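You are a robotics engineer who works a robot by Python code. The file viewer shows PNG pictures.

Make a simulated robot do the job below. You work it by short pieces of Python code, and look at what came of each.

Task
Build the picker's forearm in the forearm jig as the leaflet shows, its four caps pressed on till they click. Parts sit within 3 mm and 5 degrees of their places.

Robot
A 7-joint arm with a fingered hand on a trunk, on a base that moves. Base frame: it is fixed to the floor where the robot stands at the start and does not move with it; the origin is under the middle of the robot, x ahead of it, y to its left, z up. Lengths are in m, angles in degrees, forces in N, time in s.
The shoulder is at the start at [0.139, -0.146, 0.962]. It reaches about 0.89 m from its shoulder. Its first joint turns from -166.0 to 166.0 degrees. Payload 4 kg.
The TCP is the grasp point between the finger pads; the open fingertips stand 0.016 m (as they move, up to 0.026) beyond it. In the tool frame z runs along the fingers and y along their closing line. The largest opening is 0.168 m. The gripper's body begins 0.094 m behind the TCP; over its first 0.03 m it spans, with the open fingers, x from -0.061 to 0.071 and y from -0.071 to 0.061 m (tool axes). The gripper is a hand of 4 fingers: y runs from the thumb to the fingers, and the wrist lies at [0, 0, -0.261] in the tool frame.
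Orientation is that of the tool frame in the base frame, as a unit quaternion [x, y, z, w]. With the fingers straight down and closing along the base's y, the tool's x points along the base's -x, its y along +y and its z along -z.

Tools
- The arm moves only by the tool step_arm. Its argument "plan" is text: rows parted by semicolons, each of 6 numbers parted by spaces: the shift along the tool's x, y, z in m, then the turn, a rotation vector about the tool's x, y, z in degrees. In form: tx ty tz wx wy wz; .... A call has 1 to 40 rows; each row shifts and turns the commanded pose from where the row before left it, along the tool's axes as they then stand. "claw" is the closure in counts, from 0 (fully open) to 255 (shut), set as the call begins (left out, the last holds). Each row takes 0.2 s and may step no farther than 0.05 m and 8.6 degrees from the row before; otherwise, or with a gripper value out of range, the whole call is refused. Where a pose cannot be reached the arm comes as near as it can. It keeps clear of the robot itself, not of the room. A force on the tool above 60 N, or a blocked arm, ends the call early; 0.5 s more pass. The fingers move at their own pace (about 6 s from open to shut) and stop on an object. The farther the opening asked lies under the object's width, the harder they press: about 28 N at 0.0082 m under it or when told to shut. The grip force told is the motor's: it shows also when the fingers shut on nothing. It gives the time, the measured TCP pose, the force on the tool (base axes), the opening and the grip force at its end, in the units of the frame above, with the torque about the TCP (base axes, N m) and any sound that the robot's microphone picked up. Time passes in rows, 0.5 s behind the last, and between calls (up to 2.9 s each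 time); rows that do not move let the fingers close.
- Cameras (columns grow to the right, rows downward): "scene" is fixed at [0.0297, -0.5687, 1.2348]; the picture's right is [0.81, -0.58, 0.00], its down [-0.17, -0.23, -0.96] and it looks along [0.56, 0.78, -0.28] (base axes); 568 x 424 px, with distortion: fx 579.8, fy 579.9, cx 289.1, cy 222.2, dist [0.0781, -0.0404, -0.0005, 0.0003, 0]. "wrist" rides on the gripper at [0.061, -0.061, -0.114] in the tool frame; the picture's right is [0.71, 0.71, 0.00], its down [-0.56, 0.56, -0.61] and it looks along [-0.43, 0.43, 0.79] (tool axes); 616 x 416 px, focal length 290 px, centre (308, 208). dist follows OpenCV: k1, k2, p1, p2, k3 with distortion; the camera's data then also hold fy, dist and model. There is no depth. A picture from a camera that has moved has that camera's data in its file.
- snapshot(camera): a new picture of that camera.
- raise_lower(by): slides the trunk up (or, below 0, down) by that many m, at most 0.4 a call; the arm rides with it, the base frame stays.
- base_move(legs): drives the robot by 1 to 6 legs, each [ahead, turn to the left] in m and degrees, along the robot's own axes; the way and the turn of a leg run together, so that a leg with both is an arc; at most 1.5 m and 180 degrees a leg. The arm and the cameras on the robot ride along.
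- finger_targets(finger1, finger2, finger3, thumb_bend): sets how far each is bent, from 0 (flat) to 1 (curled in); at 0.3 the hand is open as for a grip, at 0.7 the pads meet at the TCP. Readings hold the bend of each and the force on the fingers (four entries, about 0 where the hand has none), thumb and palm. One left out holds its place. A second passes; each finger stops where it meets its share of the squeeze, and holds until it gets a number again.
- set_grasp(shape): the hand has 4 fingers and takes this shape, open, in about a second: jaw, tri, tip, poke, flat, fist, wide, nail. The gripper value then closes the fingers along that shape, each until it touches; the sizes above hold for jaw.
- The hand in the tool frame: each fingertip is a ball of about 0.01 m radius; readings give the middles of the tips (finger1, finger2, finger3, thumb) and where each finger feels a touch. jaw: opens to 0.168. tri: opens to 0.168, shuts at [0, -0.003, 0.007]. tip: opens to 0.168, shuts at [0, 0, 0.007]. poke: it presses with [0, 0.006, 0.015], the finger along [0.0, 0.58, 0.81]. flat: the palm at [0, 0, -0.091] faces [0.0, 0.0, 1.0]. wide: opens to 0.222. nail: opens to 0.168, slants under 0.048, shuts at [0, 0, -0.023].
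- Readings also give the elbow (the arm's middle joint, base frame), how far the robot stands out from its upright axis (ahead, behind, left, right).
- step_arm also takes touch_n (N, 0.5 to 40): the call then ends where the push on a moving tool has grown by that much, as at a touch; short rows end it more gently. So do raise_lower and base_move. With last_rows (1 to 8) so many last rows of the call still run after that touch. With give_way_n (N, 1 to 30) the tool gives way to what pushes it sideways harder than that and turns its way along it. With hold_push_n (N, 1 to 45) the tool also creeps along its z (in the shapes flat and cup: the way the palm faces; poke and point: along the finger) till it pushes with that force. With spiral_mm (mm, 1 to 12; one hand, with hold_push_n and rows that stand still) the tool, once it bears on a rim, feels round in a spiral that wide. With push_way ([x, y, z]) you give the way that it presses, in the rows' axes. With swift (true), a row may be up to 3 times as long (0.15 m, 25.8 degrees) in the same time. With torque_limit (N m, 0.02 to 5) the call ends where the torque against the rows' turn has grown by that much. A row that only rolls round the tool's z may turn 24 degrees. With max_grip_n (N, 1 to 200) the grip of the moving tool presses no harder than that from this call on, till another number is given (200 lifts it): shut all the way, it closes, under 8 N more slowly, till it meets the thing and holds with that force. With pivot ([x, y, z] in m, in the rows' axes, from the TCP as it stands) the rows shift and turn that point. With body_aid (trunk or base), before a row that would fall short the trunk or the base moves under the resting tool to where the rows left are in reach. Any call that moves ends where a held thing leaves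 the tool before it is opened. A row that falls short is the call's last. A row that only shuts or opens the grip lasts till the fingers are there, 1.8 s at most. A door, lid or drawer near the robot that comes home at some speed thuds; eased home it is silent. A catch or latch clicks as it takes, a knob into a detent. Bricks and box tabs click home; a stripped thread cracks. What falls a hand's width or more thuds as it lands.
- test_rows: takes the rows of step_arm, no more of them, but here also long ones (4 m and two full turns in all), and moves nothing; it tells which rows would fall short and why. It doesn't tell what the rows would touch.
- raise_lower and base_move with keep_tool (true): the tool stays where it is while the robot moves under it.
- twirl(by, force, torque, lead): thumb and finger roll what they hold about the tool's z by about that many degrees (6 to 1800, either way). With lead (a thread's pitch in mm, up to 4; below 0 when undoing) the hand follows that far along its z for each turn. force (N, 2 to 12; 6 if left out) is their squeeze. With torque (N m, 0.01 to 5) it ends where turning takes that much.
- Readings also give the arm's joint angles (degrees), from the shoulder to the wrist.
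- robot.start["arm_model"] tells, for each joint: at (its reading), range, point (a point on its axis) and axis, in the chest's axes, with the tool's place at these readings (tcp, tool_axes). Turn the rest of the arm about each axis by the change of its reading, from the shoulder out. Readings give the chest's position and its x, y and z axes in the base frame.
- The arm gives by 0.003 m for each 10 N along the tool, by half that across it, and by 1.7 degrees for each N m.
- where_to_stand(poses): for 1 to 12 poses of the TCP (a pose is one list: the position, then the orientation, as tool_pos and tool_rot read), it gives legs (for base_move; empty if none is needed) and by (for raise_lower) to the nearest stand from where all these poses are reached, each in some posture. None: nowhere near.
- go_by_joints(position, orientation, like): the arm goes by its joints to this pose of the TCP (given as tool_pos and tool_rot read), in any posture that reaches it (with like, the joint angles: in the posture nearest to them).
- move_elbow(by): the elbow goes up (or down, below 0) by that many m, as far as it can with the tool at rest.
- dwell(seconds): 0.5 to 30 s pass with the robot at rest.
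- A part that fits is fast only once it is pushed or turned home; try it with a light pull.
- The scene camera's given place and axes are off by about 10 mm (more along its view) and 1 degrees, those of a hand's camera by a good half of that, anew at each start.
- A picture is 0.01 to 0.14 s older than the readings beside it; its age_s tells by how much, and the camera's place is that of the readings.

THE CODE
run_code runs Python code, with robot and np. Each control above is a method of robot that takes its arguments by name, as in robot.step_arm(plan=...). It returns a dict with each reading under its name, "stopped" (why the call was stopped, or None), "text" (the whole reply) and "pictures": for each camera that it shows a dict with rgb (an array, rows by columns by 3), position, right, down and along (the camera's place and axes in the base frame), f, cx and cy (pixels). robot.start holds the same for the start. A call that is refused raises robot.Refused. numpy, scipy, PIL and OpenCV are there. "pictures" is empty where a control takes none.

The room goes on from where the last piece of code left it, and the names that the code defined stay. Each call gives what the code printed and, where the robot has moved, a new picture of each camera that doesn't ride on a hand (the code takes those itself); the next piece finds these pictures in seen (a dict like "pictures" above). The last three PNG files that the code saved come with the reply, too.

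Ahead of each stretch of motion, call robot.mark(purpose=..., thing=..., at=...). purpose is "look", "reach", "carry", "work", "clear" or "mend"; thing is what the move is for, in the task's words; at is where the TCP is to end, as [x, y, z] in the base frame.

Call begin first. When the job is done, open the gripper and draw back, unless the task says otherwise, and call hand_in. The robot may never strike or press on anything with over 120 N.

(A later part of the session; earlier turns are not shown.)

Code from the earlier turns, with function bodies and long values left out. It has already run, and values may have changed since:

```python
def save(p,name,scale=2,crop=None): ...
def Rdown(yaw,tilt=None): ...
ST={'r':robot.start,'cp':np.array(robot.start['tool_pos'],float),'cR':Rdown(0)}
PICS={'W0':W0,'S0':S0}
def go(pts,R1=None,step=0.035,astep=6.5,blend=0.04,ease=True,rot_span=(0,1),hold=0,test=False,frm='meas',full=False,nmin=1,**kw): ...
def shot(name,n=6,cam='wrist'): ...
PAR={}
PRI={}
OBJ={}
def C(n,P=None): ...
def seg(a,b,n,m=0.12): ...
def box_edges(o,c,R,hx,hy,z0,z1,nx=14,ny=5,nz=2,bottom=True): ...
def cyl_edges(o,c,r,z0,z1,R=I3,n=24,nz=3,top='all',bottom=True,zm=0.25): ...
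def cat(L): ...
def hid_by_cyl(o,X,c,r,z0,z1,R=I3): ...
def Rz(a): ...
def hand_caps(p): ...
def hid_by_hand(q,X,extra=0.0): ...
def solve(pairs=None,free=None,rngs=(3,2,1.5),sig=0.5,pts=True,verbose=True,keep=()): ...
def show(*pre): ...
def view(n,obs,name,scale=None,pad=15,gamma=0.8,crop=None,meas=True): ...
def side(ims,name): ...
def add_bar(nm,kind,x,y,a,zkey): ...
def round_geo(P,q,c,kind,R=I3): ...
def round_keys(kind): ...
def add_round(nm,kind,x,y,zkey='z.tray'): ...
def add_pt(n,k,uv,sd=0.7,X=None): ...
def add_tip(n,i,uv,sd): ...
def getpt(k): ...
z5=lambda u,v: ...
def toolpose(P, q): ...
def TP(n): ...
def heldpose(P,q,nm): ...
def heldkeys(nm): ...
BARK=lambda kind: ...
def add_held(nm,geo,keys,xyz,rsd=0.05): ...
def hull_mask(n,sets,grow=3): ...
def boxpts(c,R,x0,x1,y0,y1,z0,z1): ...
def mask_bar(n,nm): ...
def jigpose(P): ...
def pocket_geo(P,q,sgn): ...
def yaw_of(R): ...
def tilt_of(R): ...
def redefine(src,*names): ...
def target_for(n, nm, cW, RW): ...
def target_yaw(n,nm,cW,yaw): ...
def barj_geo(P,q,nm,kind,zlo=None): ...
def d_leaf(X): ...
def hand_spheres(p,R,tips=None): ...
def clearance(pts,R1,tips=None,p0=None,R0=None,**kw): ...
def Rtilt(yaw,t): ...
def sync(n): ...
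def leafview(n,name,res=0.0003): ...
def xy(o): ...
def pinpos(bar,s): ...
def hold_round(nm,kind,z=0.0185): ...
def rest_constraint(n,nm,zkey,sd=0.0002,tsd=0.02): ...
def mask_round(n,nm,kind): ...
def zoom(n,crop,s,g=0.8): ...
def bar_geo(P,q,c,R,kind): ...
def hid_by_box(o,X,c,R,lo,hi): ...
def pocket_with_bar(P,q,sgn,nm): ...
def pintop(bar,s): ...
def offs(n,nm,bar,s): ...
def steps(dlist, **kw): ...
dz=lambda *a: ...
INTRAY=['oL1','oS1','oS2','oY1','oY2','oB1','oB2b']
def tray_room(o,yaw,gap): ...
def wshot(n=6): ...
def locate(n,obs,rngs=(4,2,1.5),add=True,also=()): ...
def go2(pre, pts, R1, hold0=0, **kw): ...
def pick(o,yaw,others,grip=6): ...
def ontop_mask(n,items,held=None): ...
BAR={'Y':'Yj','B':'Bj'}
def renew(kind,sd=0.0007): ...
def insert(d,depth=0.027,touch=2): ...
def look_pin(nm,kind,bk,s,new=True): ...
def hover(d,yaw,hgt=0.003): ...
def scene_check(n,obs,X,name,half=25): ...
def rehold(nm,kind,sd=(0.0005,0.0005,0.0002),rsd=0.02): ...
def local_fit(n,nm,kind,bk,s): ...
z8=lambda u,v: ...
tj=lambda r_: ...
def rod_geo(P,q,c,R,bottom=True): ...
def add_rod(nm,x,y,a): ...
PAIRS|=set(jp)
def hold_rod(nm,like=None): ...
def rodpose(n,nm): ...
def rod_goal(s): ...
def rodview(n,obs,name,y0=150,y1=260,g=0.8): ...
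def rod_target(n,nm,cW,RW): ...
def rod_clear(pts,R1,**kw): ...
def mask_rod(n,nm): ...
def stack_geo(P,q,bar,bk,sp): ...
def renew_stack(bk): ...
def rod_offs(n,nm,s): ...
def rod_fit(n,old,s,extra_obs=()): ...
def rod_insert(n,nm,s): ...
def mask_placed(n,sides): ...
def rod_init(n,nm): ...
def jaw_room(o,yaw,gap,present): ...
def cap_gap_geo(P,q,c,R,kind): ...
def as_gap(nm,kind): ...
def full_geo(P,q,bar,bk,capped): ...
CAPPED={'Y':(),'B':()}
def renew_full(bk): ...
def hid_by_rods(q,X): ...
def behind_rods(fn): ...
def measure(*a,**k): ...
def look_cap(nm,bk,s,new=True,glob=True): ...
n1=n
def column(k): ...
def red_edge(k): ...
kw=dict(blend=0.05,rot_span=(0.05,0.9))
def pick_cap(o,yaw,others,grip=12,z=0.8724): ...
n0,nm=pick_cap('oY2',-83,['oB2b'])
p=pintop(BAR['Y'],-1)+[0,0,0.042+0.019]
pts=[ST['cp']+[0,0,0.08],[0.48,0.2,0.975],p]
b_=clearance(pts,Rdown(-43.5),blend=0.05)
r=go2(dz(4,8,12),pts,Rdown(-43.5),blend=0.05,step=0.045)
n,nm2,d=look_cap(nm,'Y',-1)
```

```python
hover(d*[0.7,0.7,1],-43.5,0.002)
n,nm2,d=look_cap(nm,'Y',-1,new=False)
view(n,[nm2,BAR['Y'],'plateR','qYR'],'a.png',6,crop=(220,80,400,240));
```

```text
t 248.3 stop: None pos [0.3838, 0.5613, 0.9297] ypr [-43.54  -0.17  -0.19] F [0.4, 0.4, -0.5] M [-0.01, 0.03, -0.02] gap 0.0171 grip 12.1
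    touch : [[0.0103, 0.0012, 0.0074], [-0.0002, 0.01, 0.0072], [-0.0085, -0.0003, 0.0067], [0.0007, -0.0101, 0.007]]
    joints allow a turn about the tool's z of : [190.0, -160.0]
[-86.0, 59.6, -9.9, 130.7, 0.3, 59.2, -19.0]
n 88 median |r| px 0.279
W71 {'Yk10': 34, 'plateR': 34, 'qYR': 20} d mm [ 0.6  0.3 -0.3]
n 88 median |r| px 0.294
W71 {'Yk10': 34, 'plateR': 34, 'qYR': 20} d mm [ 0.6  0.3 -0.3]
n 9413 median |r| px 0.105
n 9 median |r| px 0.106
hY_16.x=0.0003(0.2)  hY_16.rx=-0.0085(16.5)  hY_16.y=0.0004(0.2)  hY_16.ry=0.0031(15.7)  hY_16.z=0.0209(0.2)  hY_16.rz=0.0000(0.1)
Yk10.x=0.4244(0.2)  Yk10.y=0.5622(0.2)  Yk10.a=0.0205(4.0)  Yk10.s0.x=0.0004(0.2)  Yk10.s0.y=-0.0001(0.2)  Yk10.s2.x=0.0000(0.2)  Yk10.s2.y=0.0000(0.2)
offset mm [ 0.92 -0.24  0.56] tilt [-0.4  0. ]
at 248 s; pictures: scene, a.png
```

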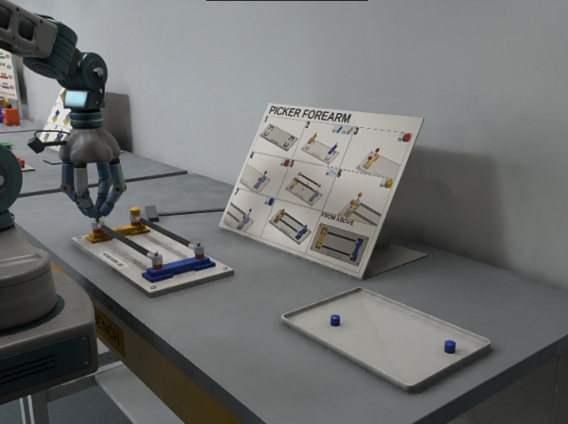

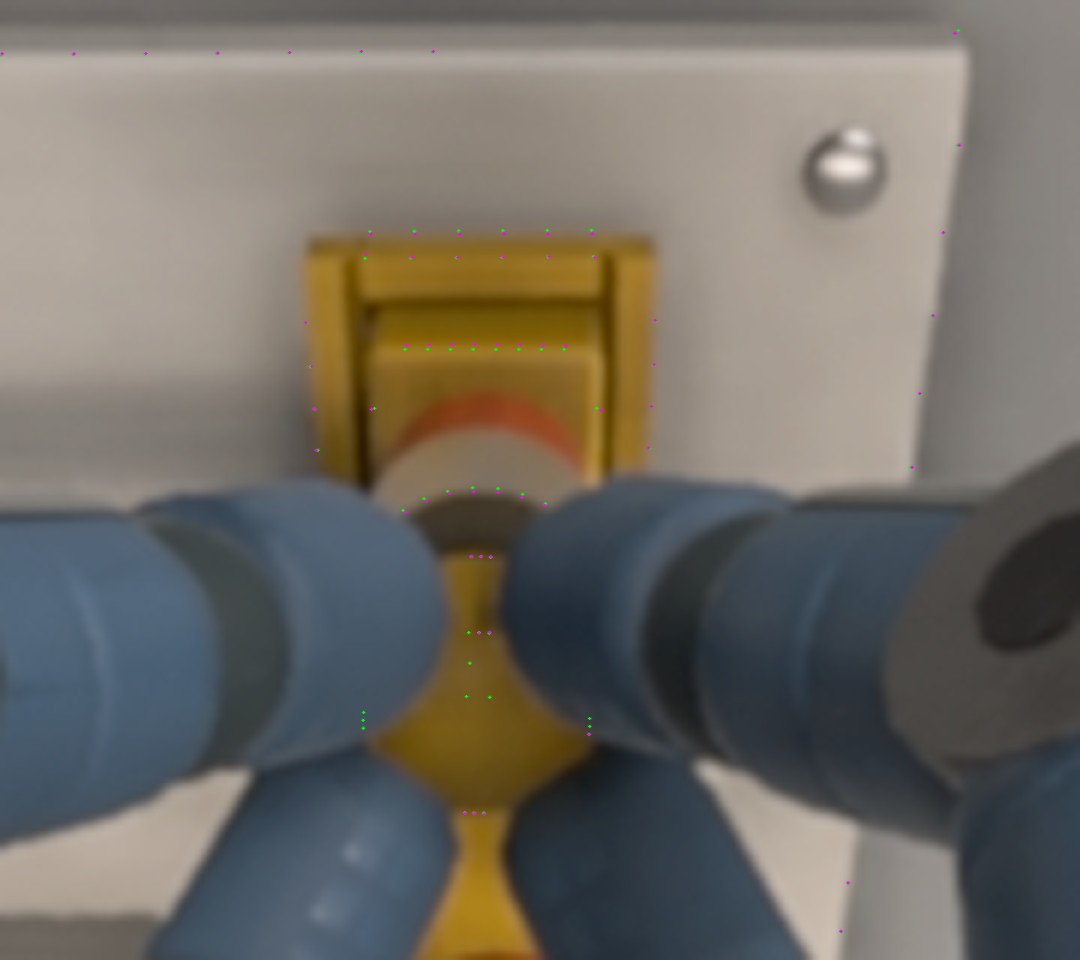

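```python
def seat_cap(nm,bk,s,d):
    k=int(round((d[2]+0.0072)*1000));stp=(d[2]+0.0072)*1000/k
    rows=[np.array([-0.8*d[0],-0.8*d[1],0])]+dz(*[-stp]*k)
    r=steps(rows,touch_n=3)
    n=wshot();mask_round(n,nm,bk);locate(n,[BAR[bk],'plateR','q'+bk+'R'],add=False);d=offs(n,nm,BAR[bk],s);sync(n)
    view(n,[nm,BAR[bk]],'a.png',7,crop=(250,120,350,230),gamma=0.6);return n,d
def press_cap(thing):
    robot.mark(purpose='work',thing=thing,at=list(ST['cp']))
    r=steps(dz(0,0,0,0,0,0),hold_push_n=20);return r
def pull_test(nm,bk,s):
    r=steps(dz(3,3,3,1.3,1.2,0,0,0))
    n=wshot();mask_round(n,nm,bk);locate(n,['plateR','q'+bk+'R'],add=False);d=offs(n,nm,BAR[bk],s);sync(n);return n,d
n1,d=seat_cap(nm,'Y',-1,d)
if d[2]<-0.005:
    r=press_cap('yellow cap')
    if r.get('heard'):
        n,d=pull_test(nm,'Y',-1);print(red_edge(n1),red_edge(n))
        side([view(k,[nm,BAR['Y']],None,7,crop=(250,120,350,230),meas=False) for k in(n1,n)],'a.png')
```

```text
t 250.1 stop: stopped in row 7: the force on the tool changed by as much as was asked; the commanded pose now lies on the row's line, as far along as the tool got pos [0.3836, 0.5625, 0.925] ypr [-43.54  -0.17  -0.19] F [1.3, 0.2, -1.1] M [0.0, -0.01, -0.01] gap 0.0181 grip 11.7
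    touch : [[0.0105, -0.0011, 0.0076], [0.0, 0.0101, 0.0065], [-0.0087, 0.0002, 0.0071], [-0.0001, -0.0101, 0.0068]]
    joints allow a turn about the tool's z of : [190.0, -180.0]
    stopped in row 7 : the force on the tool changed by as much as was asked; the commanded pose now lies on the row's line, as far along as the tool got
n 82 median |r| px 0.184
W72 {'Yk10': 31, 'plateR': 32, 'qYR': 19} d mm [ 0.4  0.4 -1. ]
offset mm [ 0.06  0.23 -2.08] tilt [-0.4  0.1]
at 250 s; pictures: scene, a.png
```

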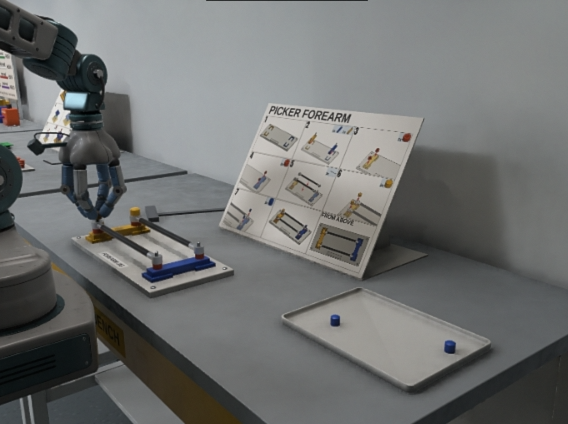

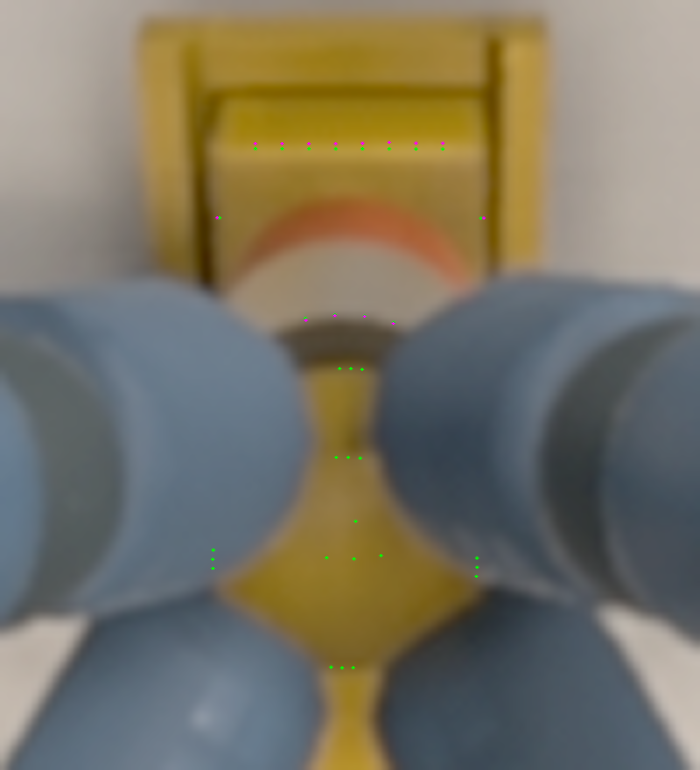

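```python
r=steps([np.array([0,-0.0004,0])]+dz(-1,-1,-1,-1,-1,-0.5,0,0,0),touch_n=7)
n1=wshot();mask_round(n1,nm,'Y');locate(n1,[BAR['Y'],'plateR','qYR'],add=False);d=offs(n1,nm,BAR['Y'],-1);sync(n1)
view(n1,[nm,BAR['Y']],'a.png',7,crop=(250,120,350,230),gamma=0.6);
```

```text
t 252.7 stop: None pos [0.3835, 0.5605, 0.9204] ypr [-43.54  -0.21  -0.08] F [2.7, 0.9, 1.8] M [0.04, -0.01, 0.04] gap 0.017 grip 12.1
    mean force : [2.12, 1.25, 1.02]
    touch : [[0.0097, -0.0002, 0.0069], [0.0004, 0.0103, 0.0068], [-0.0088, -0.0008, 0.0078], [-0.0004, -0.0102, 0.007]]
    joints allow a turn about the tool's z of : [190.0, -180.0]
n 78 median |r| px 0.164
W73 {'Yk10': 28, 'plateR': 32, 'qYR': 18} d mm [-0.1  0.1 -0.4]
offset mm [-0.04 -0.94 -6.91] tilt [-0.3  0. ]
at 253 s; pictures: scene, a.png
```

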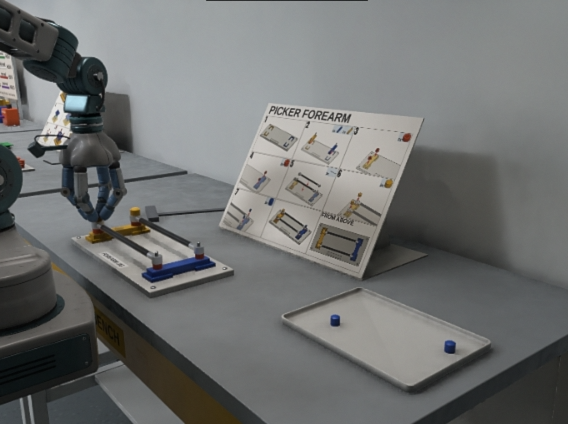

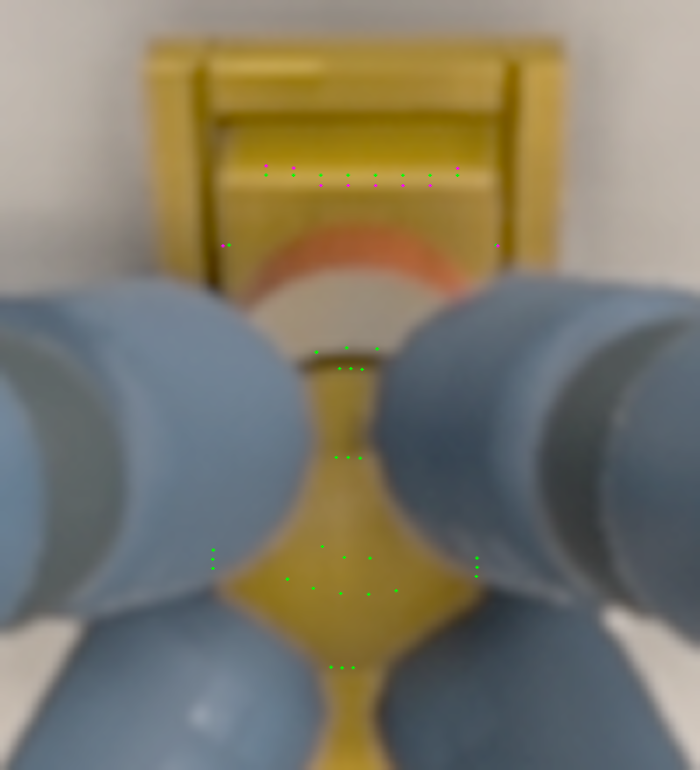

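```python
def press_cap(thing,relief=(0,0)):
    robot.mark(purpose='work',thing=thing,at=list(ST['cp']))
    return steps([np.array([relief[0],relief[1],0])]+dz(0,0,0,0,0),hold_push_n=20)
r=press_cap('yellow cap',(0.0005,0.0004))
if r.get('heard'):
    n,d=pull_test(nm,'Y',-1);print(red_edge(n1),red_edge(n))
    side([view(k,[nm,BAR['Y']],None,7,crop=(250,120,350,230),meas=False) for k in(n1,n)],'a.png')
```

```text
t 254.1 stop: None pos [0.3833, 0.56, 0.9181] ypr [-43.54  -0.36  -0.02] F [0.6, 0.7, 19.4] M [0.01, 0.02, 0.03] gap 0.0177 grip 12.4
    mean force : [1.98, 0.44, 16.11]
    touch : [[0.0097, 0.0003, 0.0056], [0.0001, 0.0104, 0.0061], [-0.009, 0.0006, 0.0059], [-0.0001, -0.0106, 0.0065]]
    joints allow a turn about the tool's z of : [190.0, -180.0]
    heard : snap
t 256.0 stop: None pos [0.3843, 0.5605, 0.9214] ypr [-43.33  -0.06  -0.15] F [0.0, 0.1, -2.4] M [0.04, -0.06, -0.01] gap 0.0174 grip 12.1
    mean force : [1.55, 0.04, -2.44]
    touch : [[0.0106, -0.0001, 0.0083], [-0.0003, 0.0094, 0.0073], [-0.0104, 0.0006, 0.0069], [0.0002, -0.0101, 0.0081]]
    joints allow a turn about the tool's z of : [190.0, -180.0]
n 48 median |r| px 0.208
W74 {'plateR': 31, 'qYR': 17} d mm [-0.7  0.3 -0.7]
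offset mm [-0.3  -0.28 -6.87] tilt [-0.4  0. ]
154.55 155.27
at 256 s; pictures: scene, a.png
```

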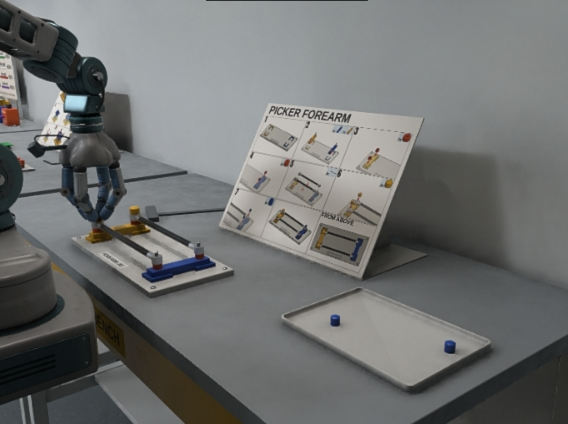

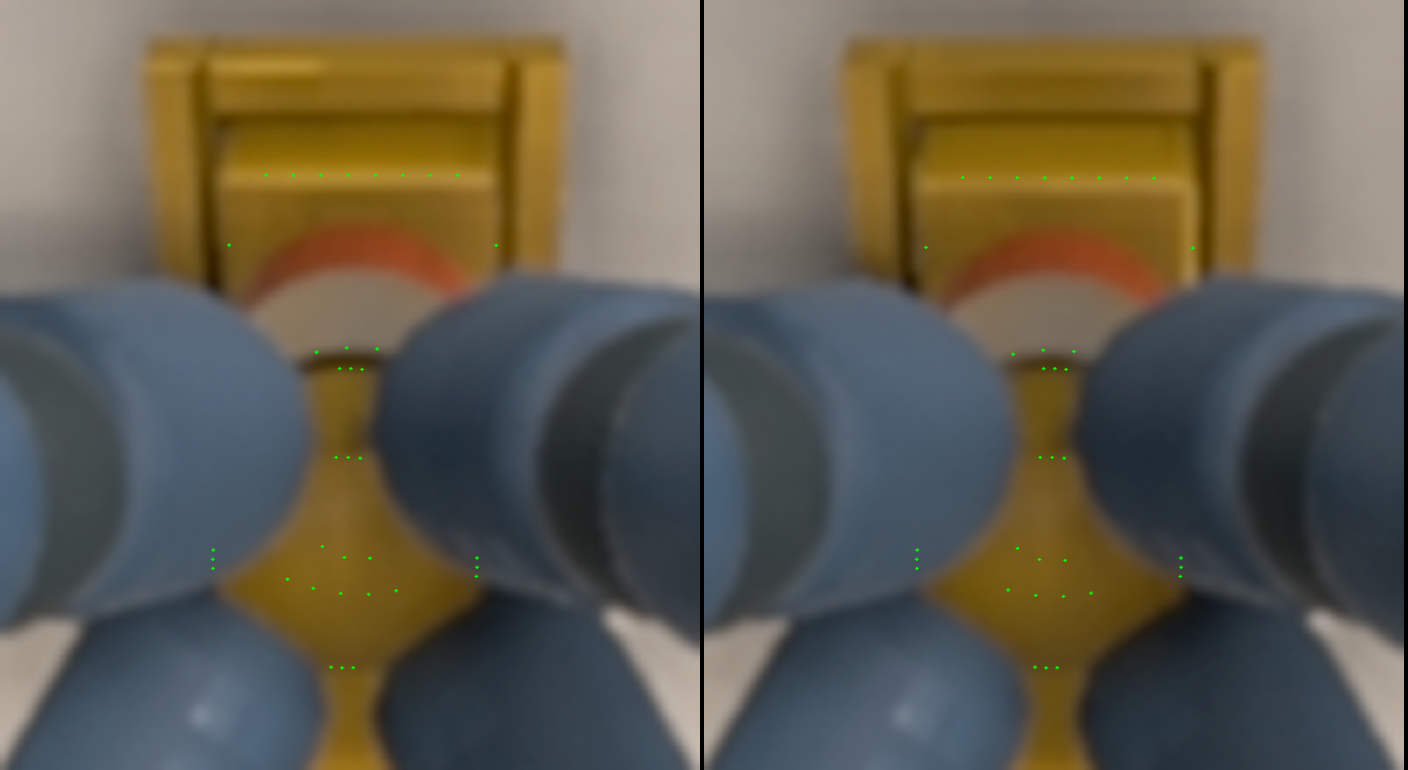

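```python
CAPPED['Y']=(1,-1)
r=steps(dz(-1.2,-1.1))
robot.mark(purpose='clear',thing='yellow cap',at=list(ST['cp']+[0,0,0.03]))
r=steps(dz(0,0,0,3,7,10,12),claw=210)
robot.mark(purpose='reach',thing='blue cap',at=[*xy('oB2b'),0.872])
pts=[ST['cp']+[0.012,-0.04,0.012],[0.51,0.1,0.958],[*xy('oB2b'),0.935],[*xy('oB2b'),0.90]];kw=dict(blend=0.05,rot_span=(0.05,0.9))
b_=clearance(pts,Rdown(-42),**kw);assert b_['leaf'][0]>0.02
r=go2([],pts,Rdown(-42),step=0.045,claw=220,**kw);print(r['joint angles'],r['fingertips'])
n=wshot();locate(n,INTRAY);sync(n);print(ST['cp'],xy('oB2b'))
view(n,INTRAY,'a.png',2,crop=(0,0,616,416));
```

```text
t 256.6 stop: None pos [0.3856, 0.561, 0.9202] ypr [-43.33  -0.06  -0.15] F [2.1, -0.7, -0.6] M [0.0, -0.07, -0.02] gap 0.0174 grip 12.1
    touch : [[0.0099, -0.0002, 0.0073], [0.0008, 0.0096, 0.0069], [-0.01, 0.0001, 0.0068], [0.0006, -0.0105, 0.0068]]
    joints allow a turn about the tool's z of : [190.0, -180.0]
t 259.1 stop: None pos [0.3838, 0.5602, 0.9513] ypr [-43.33  -0.06  -0.15] F [-0.3, 0.2, -0.2] M [0.02, 0.01, 0.02] gap 0.0288 grip 0.0
    joints allow a turn about the tool's z of : [190.0, -180.0]
{'leaf': (0.1497, 'f2.1', array([0.538, 0.016, 0.95 ])), 'wall': (0.2593, 'body', array([ 0.591, -0.148,  0.91 ])), 'table': (0.0335, 'f3.2', array([ 0.591, -0.148,  0.9  ]))}
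t 263.6 stop: None pos [0.5924, -0.1471, 0.9002] ypr [-41.84   0.17   0.19] F [0.1, -0.2, 0.5] M [-0.01, -0.02, -0.01] gap 0.0223 grip 0.0
    joints allow a turn about the tool's z of : [340.0, -70.0]
[9.4, 47.2, 42.8, 64.1, 0.3, 73.3, -103.8] [[0.0215, -0.0003, 0.007], [-0.0001, 0.0209, 0.0062], [-0.0205, -0.0003, 0.006], [-0.0003, -0.0208, 0.0071]]
n 50 median |r| px 0.098
W75 {'oB1': 23, 'oB2b': 27} d mm [ 0.1  0.9 -0.4]
[ 0.5931 -0.148   0.8987] [ 0.5915 -0.1482]
at 264 s; pictures: scene, a.png
```

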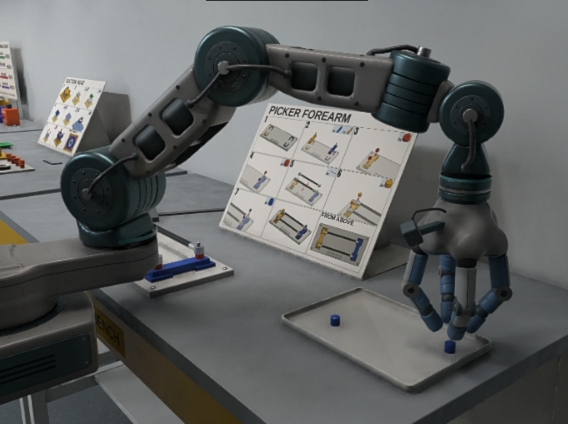

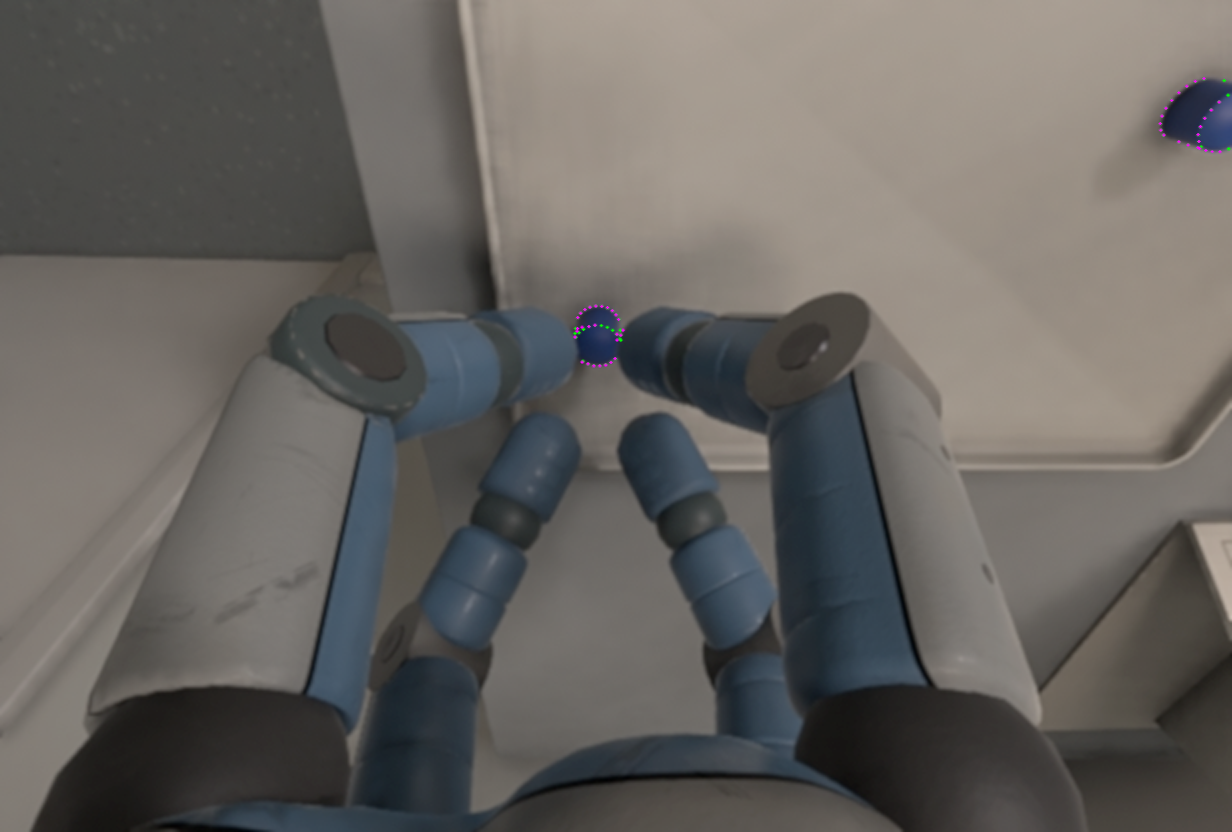

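```python
g=np.array([*xy('oB2b'),0.8718])+[0.0003,0,0]
r=go([g+[0,0,0.015],g],Rdown(-42),frm='cmd',step=0.005,blend=0.004,touch_n=2);assert r['tool_pos'][2]<0.8755
na=wshot();OBJ['oB2b']['extra']=-0.0012;locate(na,['oB2b','oB1']);pt,Rt=TP(na);rel=Rt.T@(np.array([*xy('oB2b'),PAR['z.tray']])-pt);print('cap in tool',rel);sync(na)
r=go(ST['cp'],frm='cmd',claw=255,max_grip_n=12,hold=2);print(r['fingertips'],r['finger forces'])
n0=wshot();INTRAY.remove('oB2b')
robot.mark(purpose='carry',thing='blue cap',at=list(pintop(BAR['B'],1)+[0,0,0.011]))
r=steps(dz(3,7,12,12));print(r['finger forces'])
n=wshot();nm='hB2c';hold_round(nm,'B',rel[2]);PAR[nm+'.x']=0.0004;OBJ[nm]['extra']=-0.1
side([view(na,['oB2b'],None,8,crop=(270,155,330,235),gamma=0.55)]+[view(k,[nm],None,8,crop=(270,155,330,235),gamma=0.55) for k in(n0,n)],'a.png')
```

```text
t 265.7 stop: None pos [0.5914, -0.1491, 0.8727] ypr [-41.84   0.07   0.15] F [0.0, -0.1, -0.5] M [0.01, 0.03, -0.01] gap 0.0223 grip 0.1
    joints allow a turn about the tool's z of : [350.0, -70.0]
n 34 median |r| px 0.32
W76 {'oB2b': 34, 'oB1': 0} d mm [ 0.4 -0.7  0.1]
cap in tool [0.0002 0.0001 0.02  ]
t 267.3 stop: None pos [0.5915, -0.1492, 0.8725] ypr [-41.84   0.07   0.15] F [-0.2, -0.2, 0.5] M [0.0, -0.03, -0.02] gap 0.009 grip 12.0
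    mean force : [0.02, -0.2, 0.34]
    touch : [[0.0073, 0.0006, 0.0063], [-0.0005, 0.0073, 0.0066], [-0.0067, -0.0005, 0.0057], [-0.0005, -0.0064, 0.0068]]
    joints allow a turn about the tool's z of : [350.0, -70.0]
[[0.0137, -0.0003, 0.0062], [-0.0002, 0.0139, 0.0058], [-0.0144, -0.0003, 0.0056], [-0.0001, -0.0136, 0.0073]] [11.2, 10.6, 11.1, 0.0, 11.1, 0.1]
t 268.6 stop: None pos [0.5909, -0.1489, 0.9063] ypr [-41.84   0.07   0.15] F [0.0, 0.3, 0.5] M [-0.02, 0.0, 0.0] gap 0.009 grip 12.2
    touch : [[0.007, 0.0007, 0.0055], [-0.0001, 0.0073, 0.0073], [-0.0066, 0.0, 0.0056], [0.0003, -0.0058, 0.0073]]
    joints allow a turn about the tool's z of : [340.0, -70.0]
[11.1, 10.5, 11.1, 0.1, 11.1, 0.0]
at 269 s; pictures: scene, a.png
```

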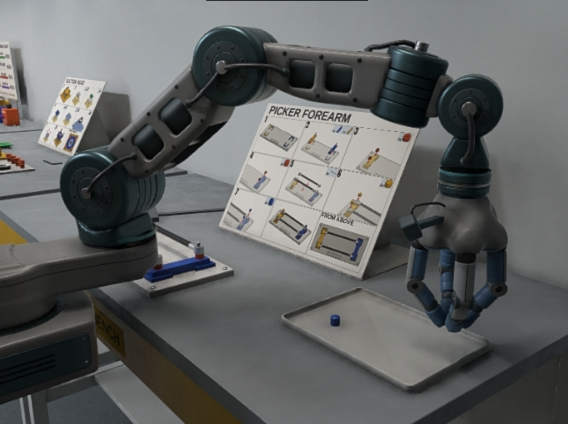

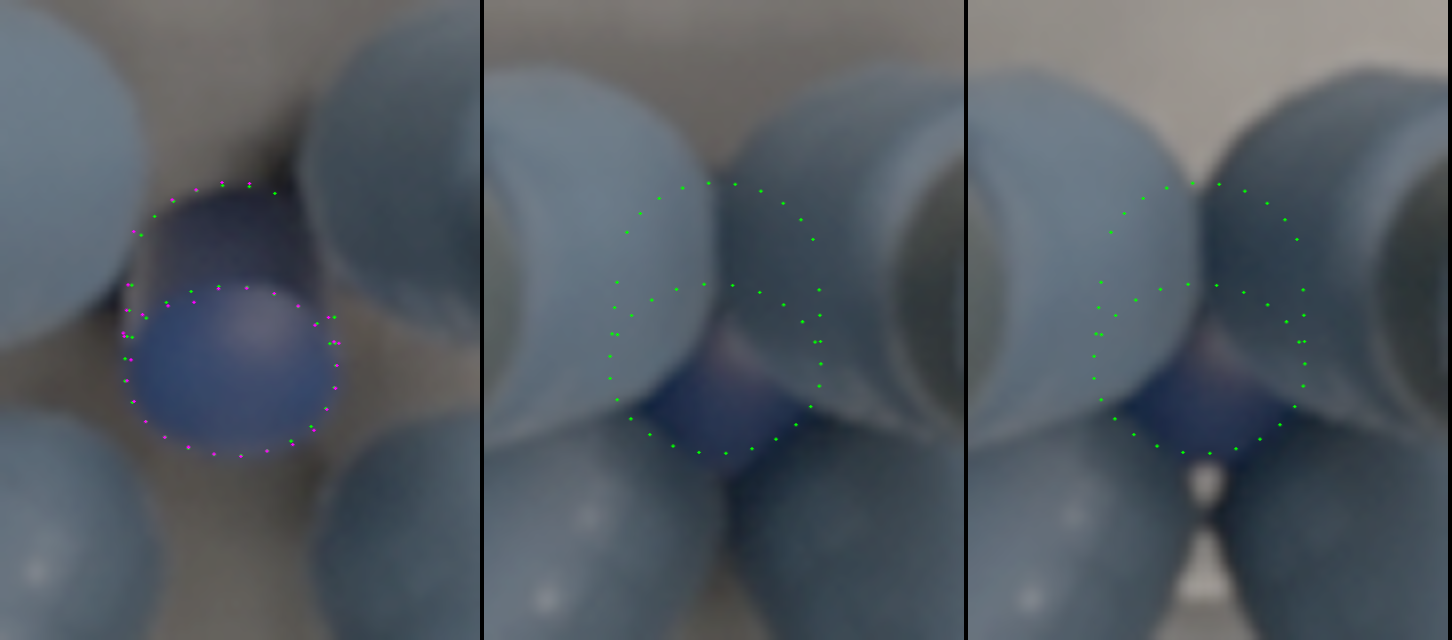

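```python
PAR[nm+'.x']=0.0;PAR[nm+'.y']=0.0006;PAR[nm+'.z']=0.0198;sync(n)
def look_b(nm,s,new=True,glob=True):
    bk='B';n=wshot();mask_round(n,nm,bk)
    if new: renew_full(bk)
    obs=[BAR[bk],'plateR','qBR'];locate(n,obs,add=False)
    locate(n,obs,also=(BAR[bk]+'.',) if new else (),rngs=(2,1.5))
    if glob:
        w0=[PAR['w%d'%i] for i in range(3)];solve(rngs=(1.5,));print('cal change',np.array([PAR['w%d'%i] for i in range(3)])-w0)
    show(BAR[bk]+'.');d=offs(n,nm,BAR[bk],s);sync(n);return n,d
p=pintop(BAR['B'],1)+[0,0,0.04+0.02]
pts=[ST['cp']+[-0.005,0.02,0.04],[0.5,0.12,0.968],p];b_=clearance(pts,Rdown(-43.5),blend=0.05);assert b_['leaf'][0]>0.02
r=go2([],pts,Rdown(-43.5),blend=0.05,step=0.04);print(r['joint angles'],r['finger forces'])
n,d=look_b(nm,1)
view(n,[nm,BAR['B'],'plateR','qBR'],'a.png',5,crop=(190,0,430,240))
hover(d*[0.7,0.7,1],-43.5,0.0028)
n,d=look_b(nm,1,new=False)
view(n,[nm,BAR['B'],'plateR','qBR'],'b.png',5,crop=(190,0,430,240));
```

```text
{'leaf': (0.1604, 'f2.1', array([0.537, 0.013, 0.958])), 'wall': (0.2597, 'body', array([ 0.591, -0.147,  0.909])), 'table': (0.0419, 'f4.2', array([ 0.591, -0.147,  0.909]))}
t 272.1 stop: None pos [0.4732, 0.302, 0.9636] ypr [-43.33  -0.17  -0.19] F [0.5, -0.7, -0.4] M [-0.01, 0.01, 0.02] gap 0.009 grip 12.0
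    touch : [[0.0072, 0.0005, 0.0054], [0.0002, 0.0069, 0.0066], [-0.007, -0.0001, 0.0052], [-0.0006, -0.0055, 0.007]]
    joints allow a turn about the tool's z of : [240.0, -100.0]
[-46.8, 72.6, -17.9, 130.5, 0.4, 67.2, -71.5] [11.2, 10.6, 11.0, 0.1, 11.2, 0.1]
n 126 median |r| px 0.294
W79 {'Bk11': 79, 'plateR': 31, 'qBR': 16} d mm [-0.5  0.   0.3]
n 126 median |r| px 0.14
W79 {'Bk11': 79, 'plateR': 31, 'qBR': 16} d mm [-0.5  0.3  0.3]
n 9631 median |r| px 0.107
cal change [-0.  0. -0.]
Bk11.x=0.4314(0.3)  Bk11.y=0.3018(0.2)  Bk11.a=0.0206(2.2)  Bk11.s0.x=0.0003(0.2)  Bk11.s0.y=-0.0001(0.1)  Bk11.s2.x=-0.0001(0.2)  Bk11.s2.y=0.0000(0.1)
offset mm [ 2.36  0.46 38.61] tilt [-0.2 -0.2]
t 274.0 stop: None pos [0.4719, 0.3031, 0.929] ypr [-43.94  -0.13  -0.3 ] F [-1.0, 0.4, 0.6] M [0.01, 0.01, -0.02] gap 0.009 grip 12.6
    touch : [[0.0066, -0.0002, 0.0059], [-0.0002, 0.0068, 0.0066], [-0.0069, -0.0005, 0.0059], [0.0001, -0.0067, 0.0077]]
    joints allow a turn about the tool's z of : [240.0, -100.0]
[-46.6, 72.5, -15.3, 135.8, 0.3, 59.3, -70.9]
n 100 median |r| px 0.185
W80 {'Bk11': 57, 'plateR': 26, 'qBR': 17} d mm [ 0.3 -0.6  0.4]
n 101 median |r| px 0.19
W80 {'Bk11': 58, 'plateR': 26, 'qBR': 17} d mm [ 0.3 -0.6  0.4]
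n 9726 median |r| px 0.105
cal change [-0. -0.  0.]
Bk11.x=0.4313(0.2)  Bk11.y=0.3018(0.2)  Bk11.a=0.0198(1.9)  Bk11.s0.x=0.0002(0.1)  Bk11.s0.y=-0.0001(0.1)  Bk11.s2.x=-0.0001(0.1)  Bk11.s2.y=0.0001(0.1)
offset mm [1.46 0.66 3.02] tilt [-0.1 -0.2]
at 274 s; pictures: scene, a.png, b.png
```

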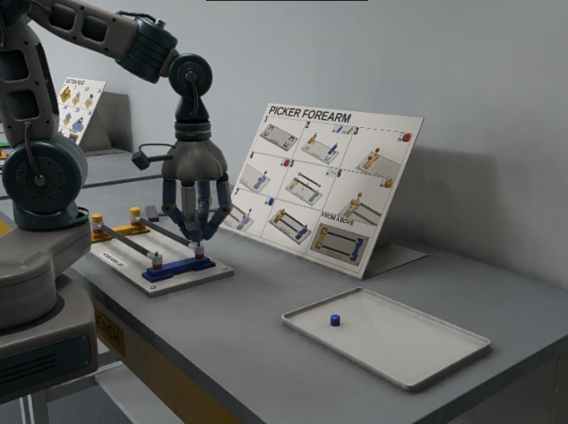

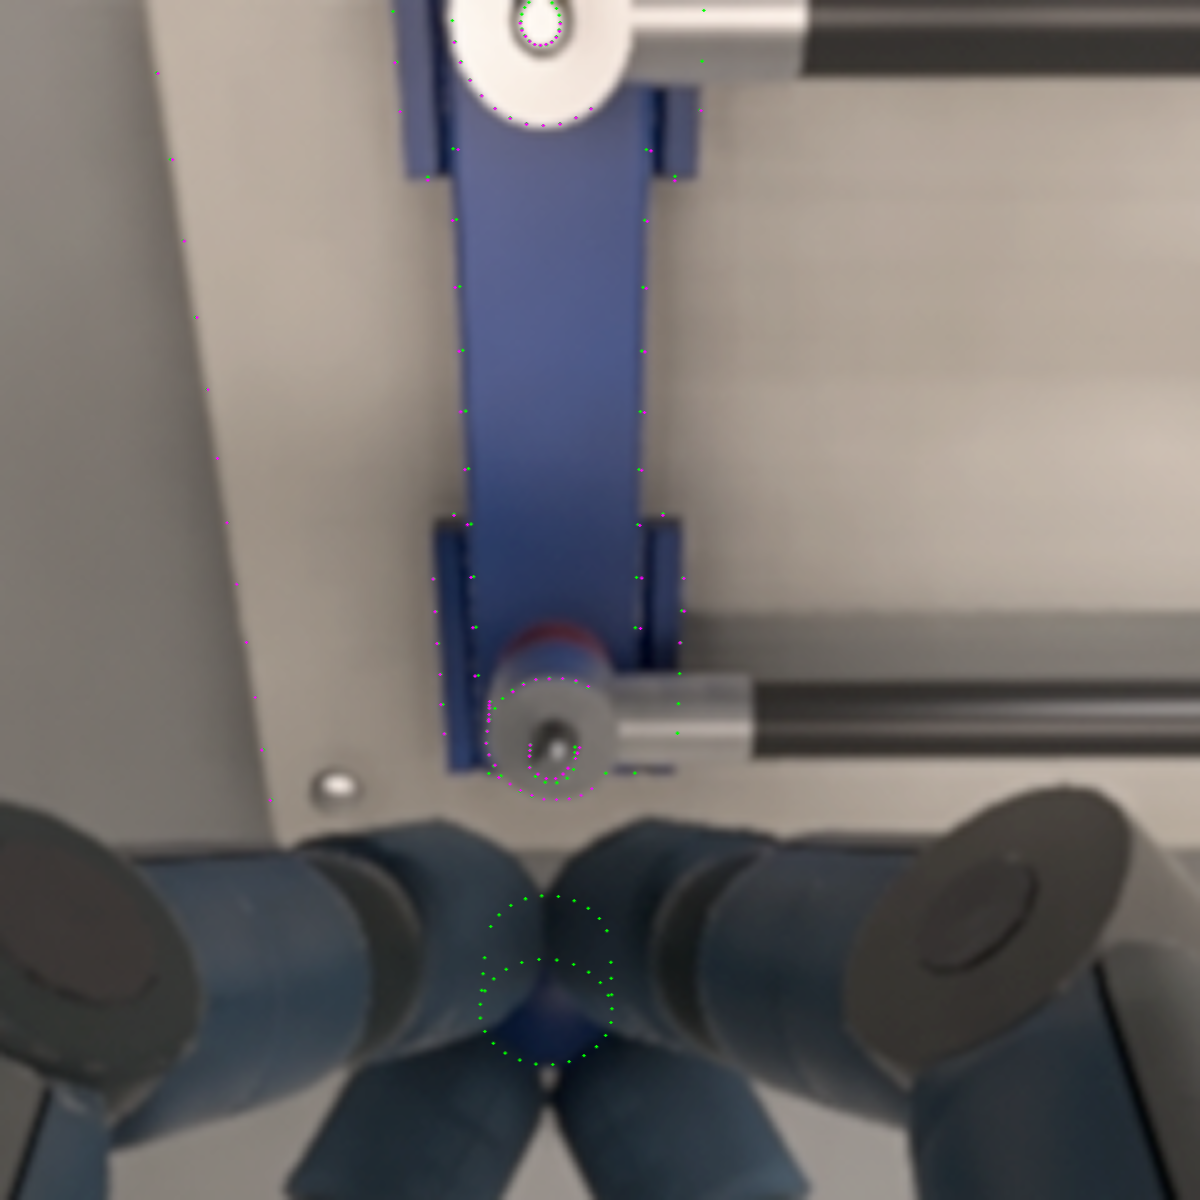

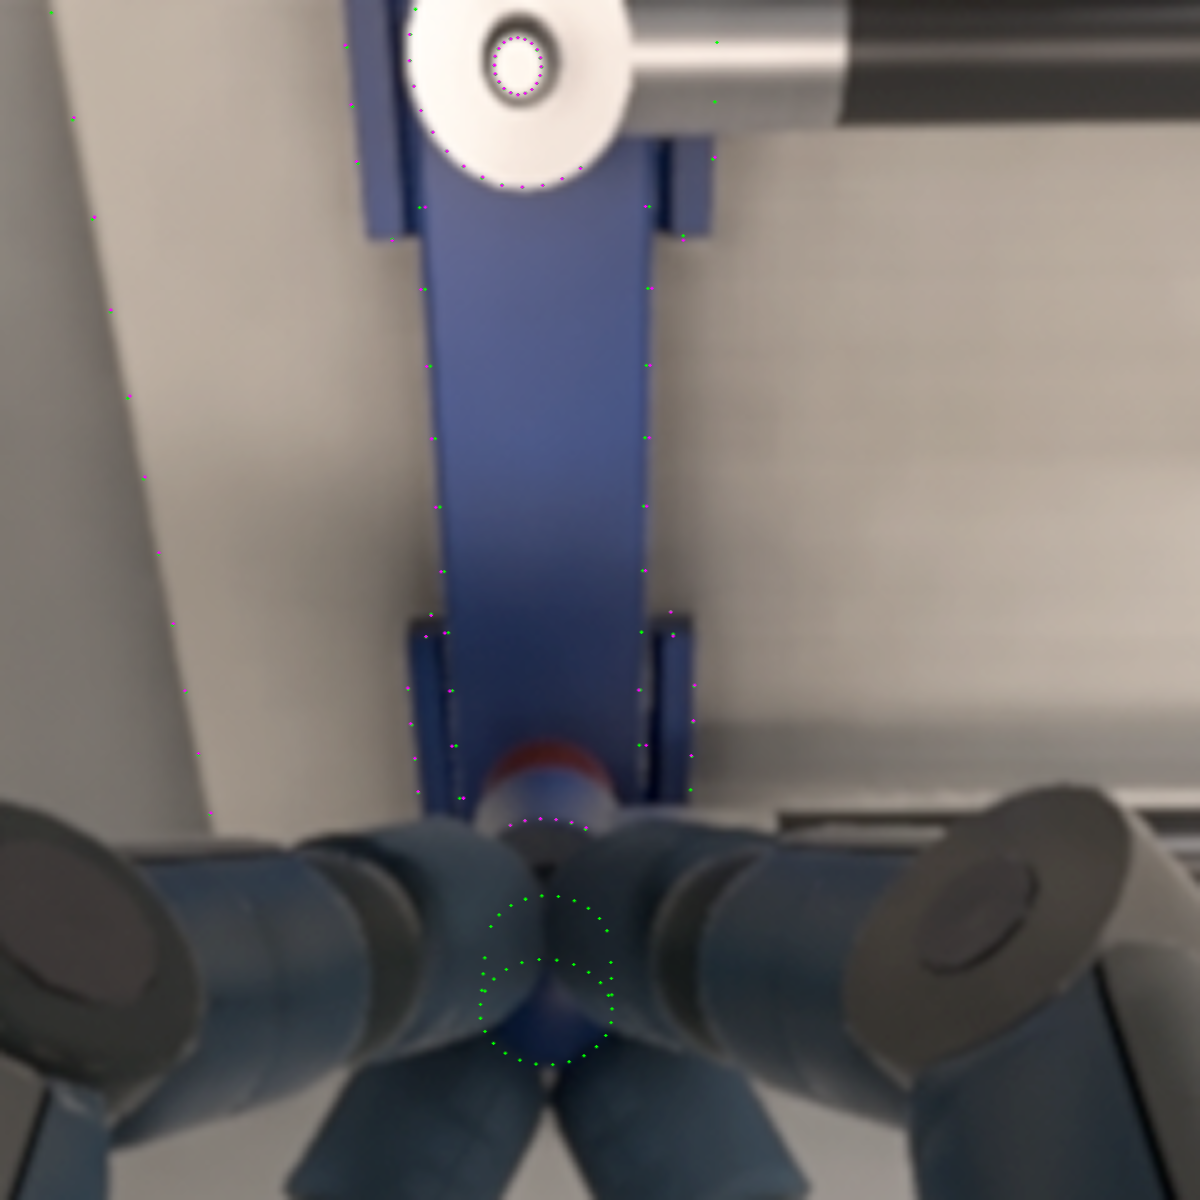

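```python
r=steps([np.array([-d[0]/2,-d[1]/2,-0.0007])]*2)
n,d=look_b(nm,1,new=False,glob=False)
print(d)
view(n,[nm,BAR['B']],'a.png',7,crop=(250,120,350,230),gamma=0.6)
```

```text
t 274.7 stop: None pos [0.4709, 0.3027, 0.9272] ypr [-43.94  -0.13  -0.3 ] F [0.2, 0.7, 0.0] M [-0.03, -0.02, 0.0] gap 0.0091 grip 12.0
    touch : [[0.0072, 0.0002, 0.0067], [0.0002, 0.0075, 0.0071], [-0.0071, 0.0006, 0.0055], [-0.0004, -0.0063, 0.0065]]
    joints allow a turn about the tool's z of : [240.0, -100.0]
n 98 median |r| px 0.101
W81 {'Bk11': 55, 'plateR': 27, 'qBR': 16} d mm [-1.2  0.1  0.2]
n 98 median |r| px 0.099
W81 {'Bk11': 55, 'plateR': 27, 'qBR': 16} d mm [-1.2  0.1  0.2]
Bk11.x=0.4313(0.2)  Bk11.y=0.3018(0.2)  Bk11.a=0.0198(1.9)  Bk11.s0.x=0.0002(0.1)  Bk11.s0.y=-0.0001(0.1)  Bk11.s2.x=-0.0001(0.1)  Bk11.s2.y=0.0001(0.1)
offset mm [-0.25  0.39  1.78] tilt [-0.1 -0.2]
[-0.0002  0.0004  0.0018]
at 275 s; pictures: scene, a.png
```

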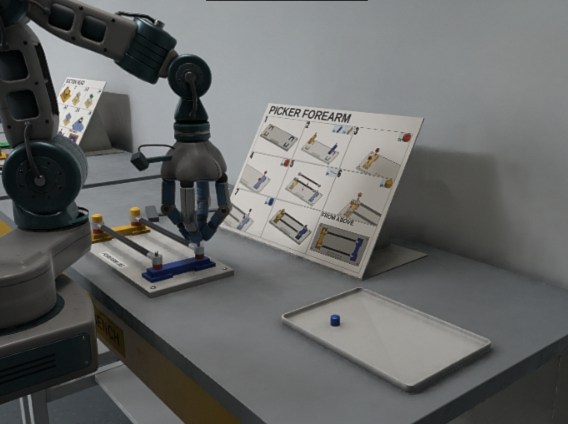

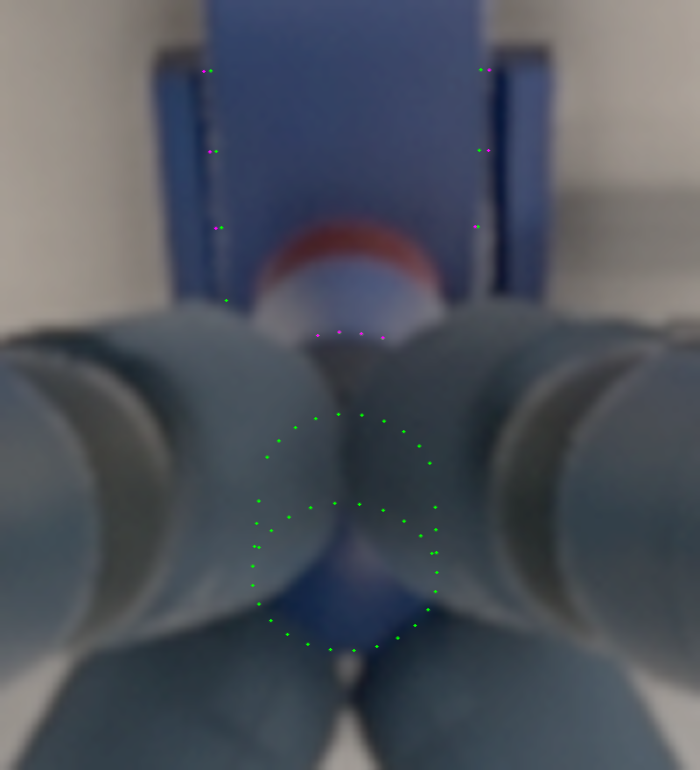

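```python
n1,d=seat_cap(nm,'B',1,d)
print(d)
```

```text
t 277.3 stop: None pos [0.4713, 0.3025, 0.9196] ypr [-43.94  -0.13  -0.3 ] F [1.1, 0.2, 2.1] M [-0.02, 0.0, -0.02] gap 0.0099 grip 12.3
    touch : [[0.0076, -0.0005, 0.0062], [0.0004, 0.0081, 0.0071], [-0.0065, 0.0, 0.0059], [-0.0007, -0.0061, 0.0071]]
    joints allow a turn about the tool's z of : [240.0, -100.0]
n 93 median |r| px 0.1
W82 {'Bk11': 52, 'plateR': 26, 'qBR': 15} d mm [-1.  -0.7 -0.7]
offset mm [ 0.11 -0.19 -6.98] tilt [-0.  -0.2]
[ 0.0001 -0.0002 -0.007 ]
at 277 s; pictures: scene, a.png
```

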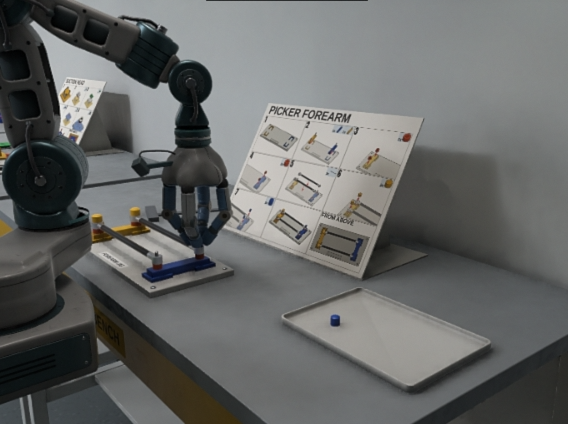

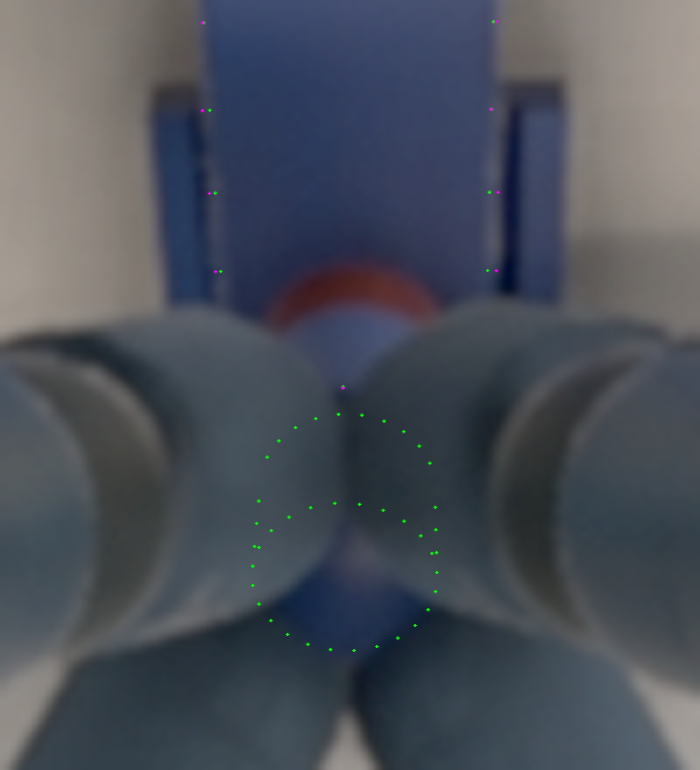

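```python
r=press_cap('blue cap',(0.0001,0))
print(r.get('heard'), r['text'][:700])
```

```text
t 278.6 stop: None pos [0.4714, 0.3018, 0.9173] ypr [-43.9   -0.38  -0.28] F [-1.4, 0.4, 19.2] M [0.01, 0.01, 0.01] gap 0.011 grip 11.4
    mean force : [-0.89, 0.72, 17.07]
    touch : [[0.0069, 0.0001, 0.005], [0.0, 0.0083, 0.0059], [-0.0069, -0.0006, 0.0071], [-0.0006, -0.0057, 0.0068]]
    joints allow a turn about the tool's z of : [240.0, -100.0]
    heard : snap
snap t: 278.6
tool_pos: [0.4714, 0.3018, 0.9173]
tool_rot: [0.374, 0.928, -0.001, 0.004]
ft_force: [-1.4, 0.4, 19.2]
mean force: [-0.89, 0.72, 17.07]
moment: [0.01, 0.01, 0.01]
finger_gap: 0.011
grip_force: 11.4
shape: jaw
bend: [0.69, 0.68, 0.69, 0.68]
finger forces: [14.7, 14.9, 13.7, 0.0, 15.5, 0.0]
fingertips: [[0.0134, -0.0003, 0.0059], [-0.0002, 0.0139, 0.0058], [-0.0134, 0.0006, 0.0043], [-0.0002, -0.0133, 0.0067]]
touch: [[0.0069, 0.0001, 0.005], [0.0, 0.0083, 0.0059], [-0.0069, -0.0006, 0.0071], [-0.0006, -0.0057, 0.0068]]
joint angles: [-46.3, 72.4, -14.3, 137.8, 0.3, 56.1, -71.1]
elbow: [0.2342, 0.4122, 1.3066]
joints allow a turn about the tool's z of: [240.0, -100.0]
trunk travel lef
at 279 s; pictures: scene
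```

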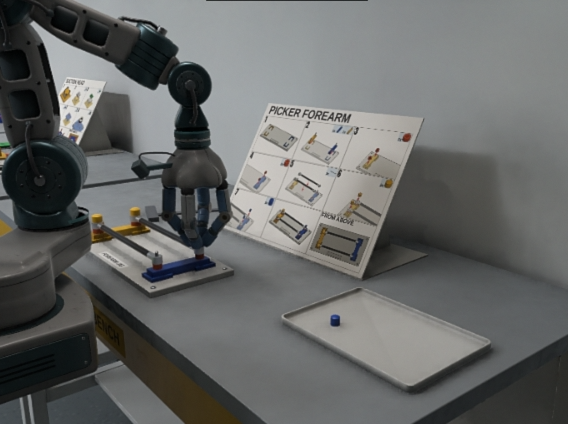

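```python
n,d=pull_test(nm,'B',1)
```

```text
t 280.3 stop: None pos [0.4707, 0.3022, 0.9217] ypr [-43.94  -0.13  -0.3 ] F [-1.2, -0.5, -1.7] M [-0.03, 0.0, -0.02] gap 0.0109 grip 12.1
    mean force : [-1.17, -0.2, -1.9]
    touch : [[0.0068, -0.0003, 0.0056], [-0.0007, 0.0077, 0.0062], [-0.0075, -0.0003, 0.0067], [-0.0001, -0.006, 0.0058]]
    joints allow a turn about the tool's z of : [240.0, -100.0]
n 41 median |r| px 0.109
W83 {'plateR': 26, 'qBR': 15} d mm [-1.2  1.  -0.3]
offset mm [-0.27  0.   -4.97] tilt [-0.1 -0.3]
at 280 s; pictures: scene
```

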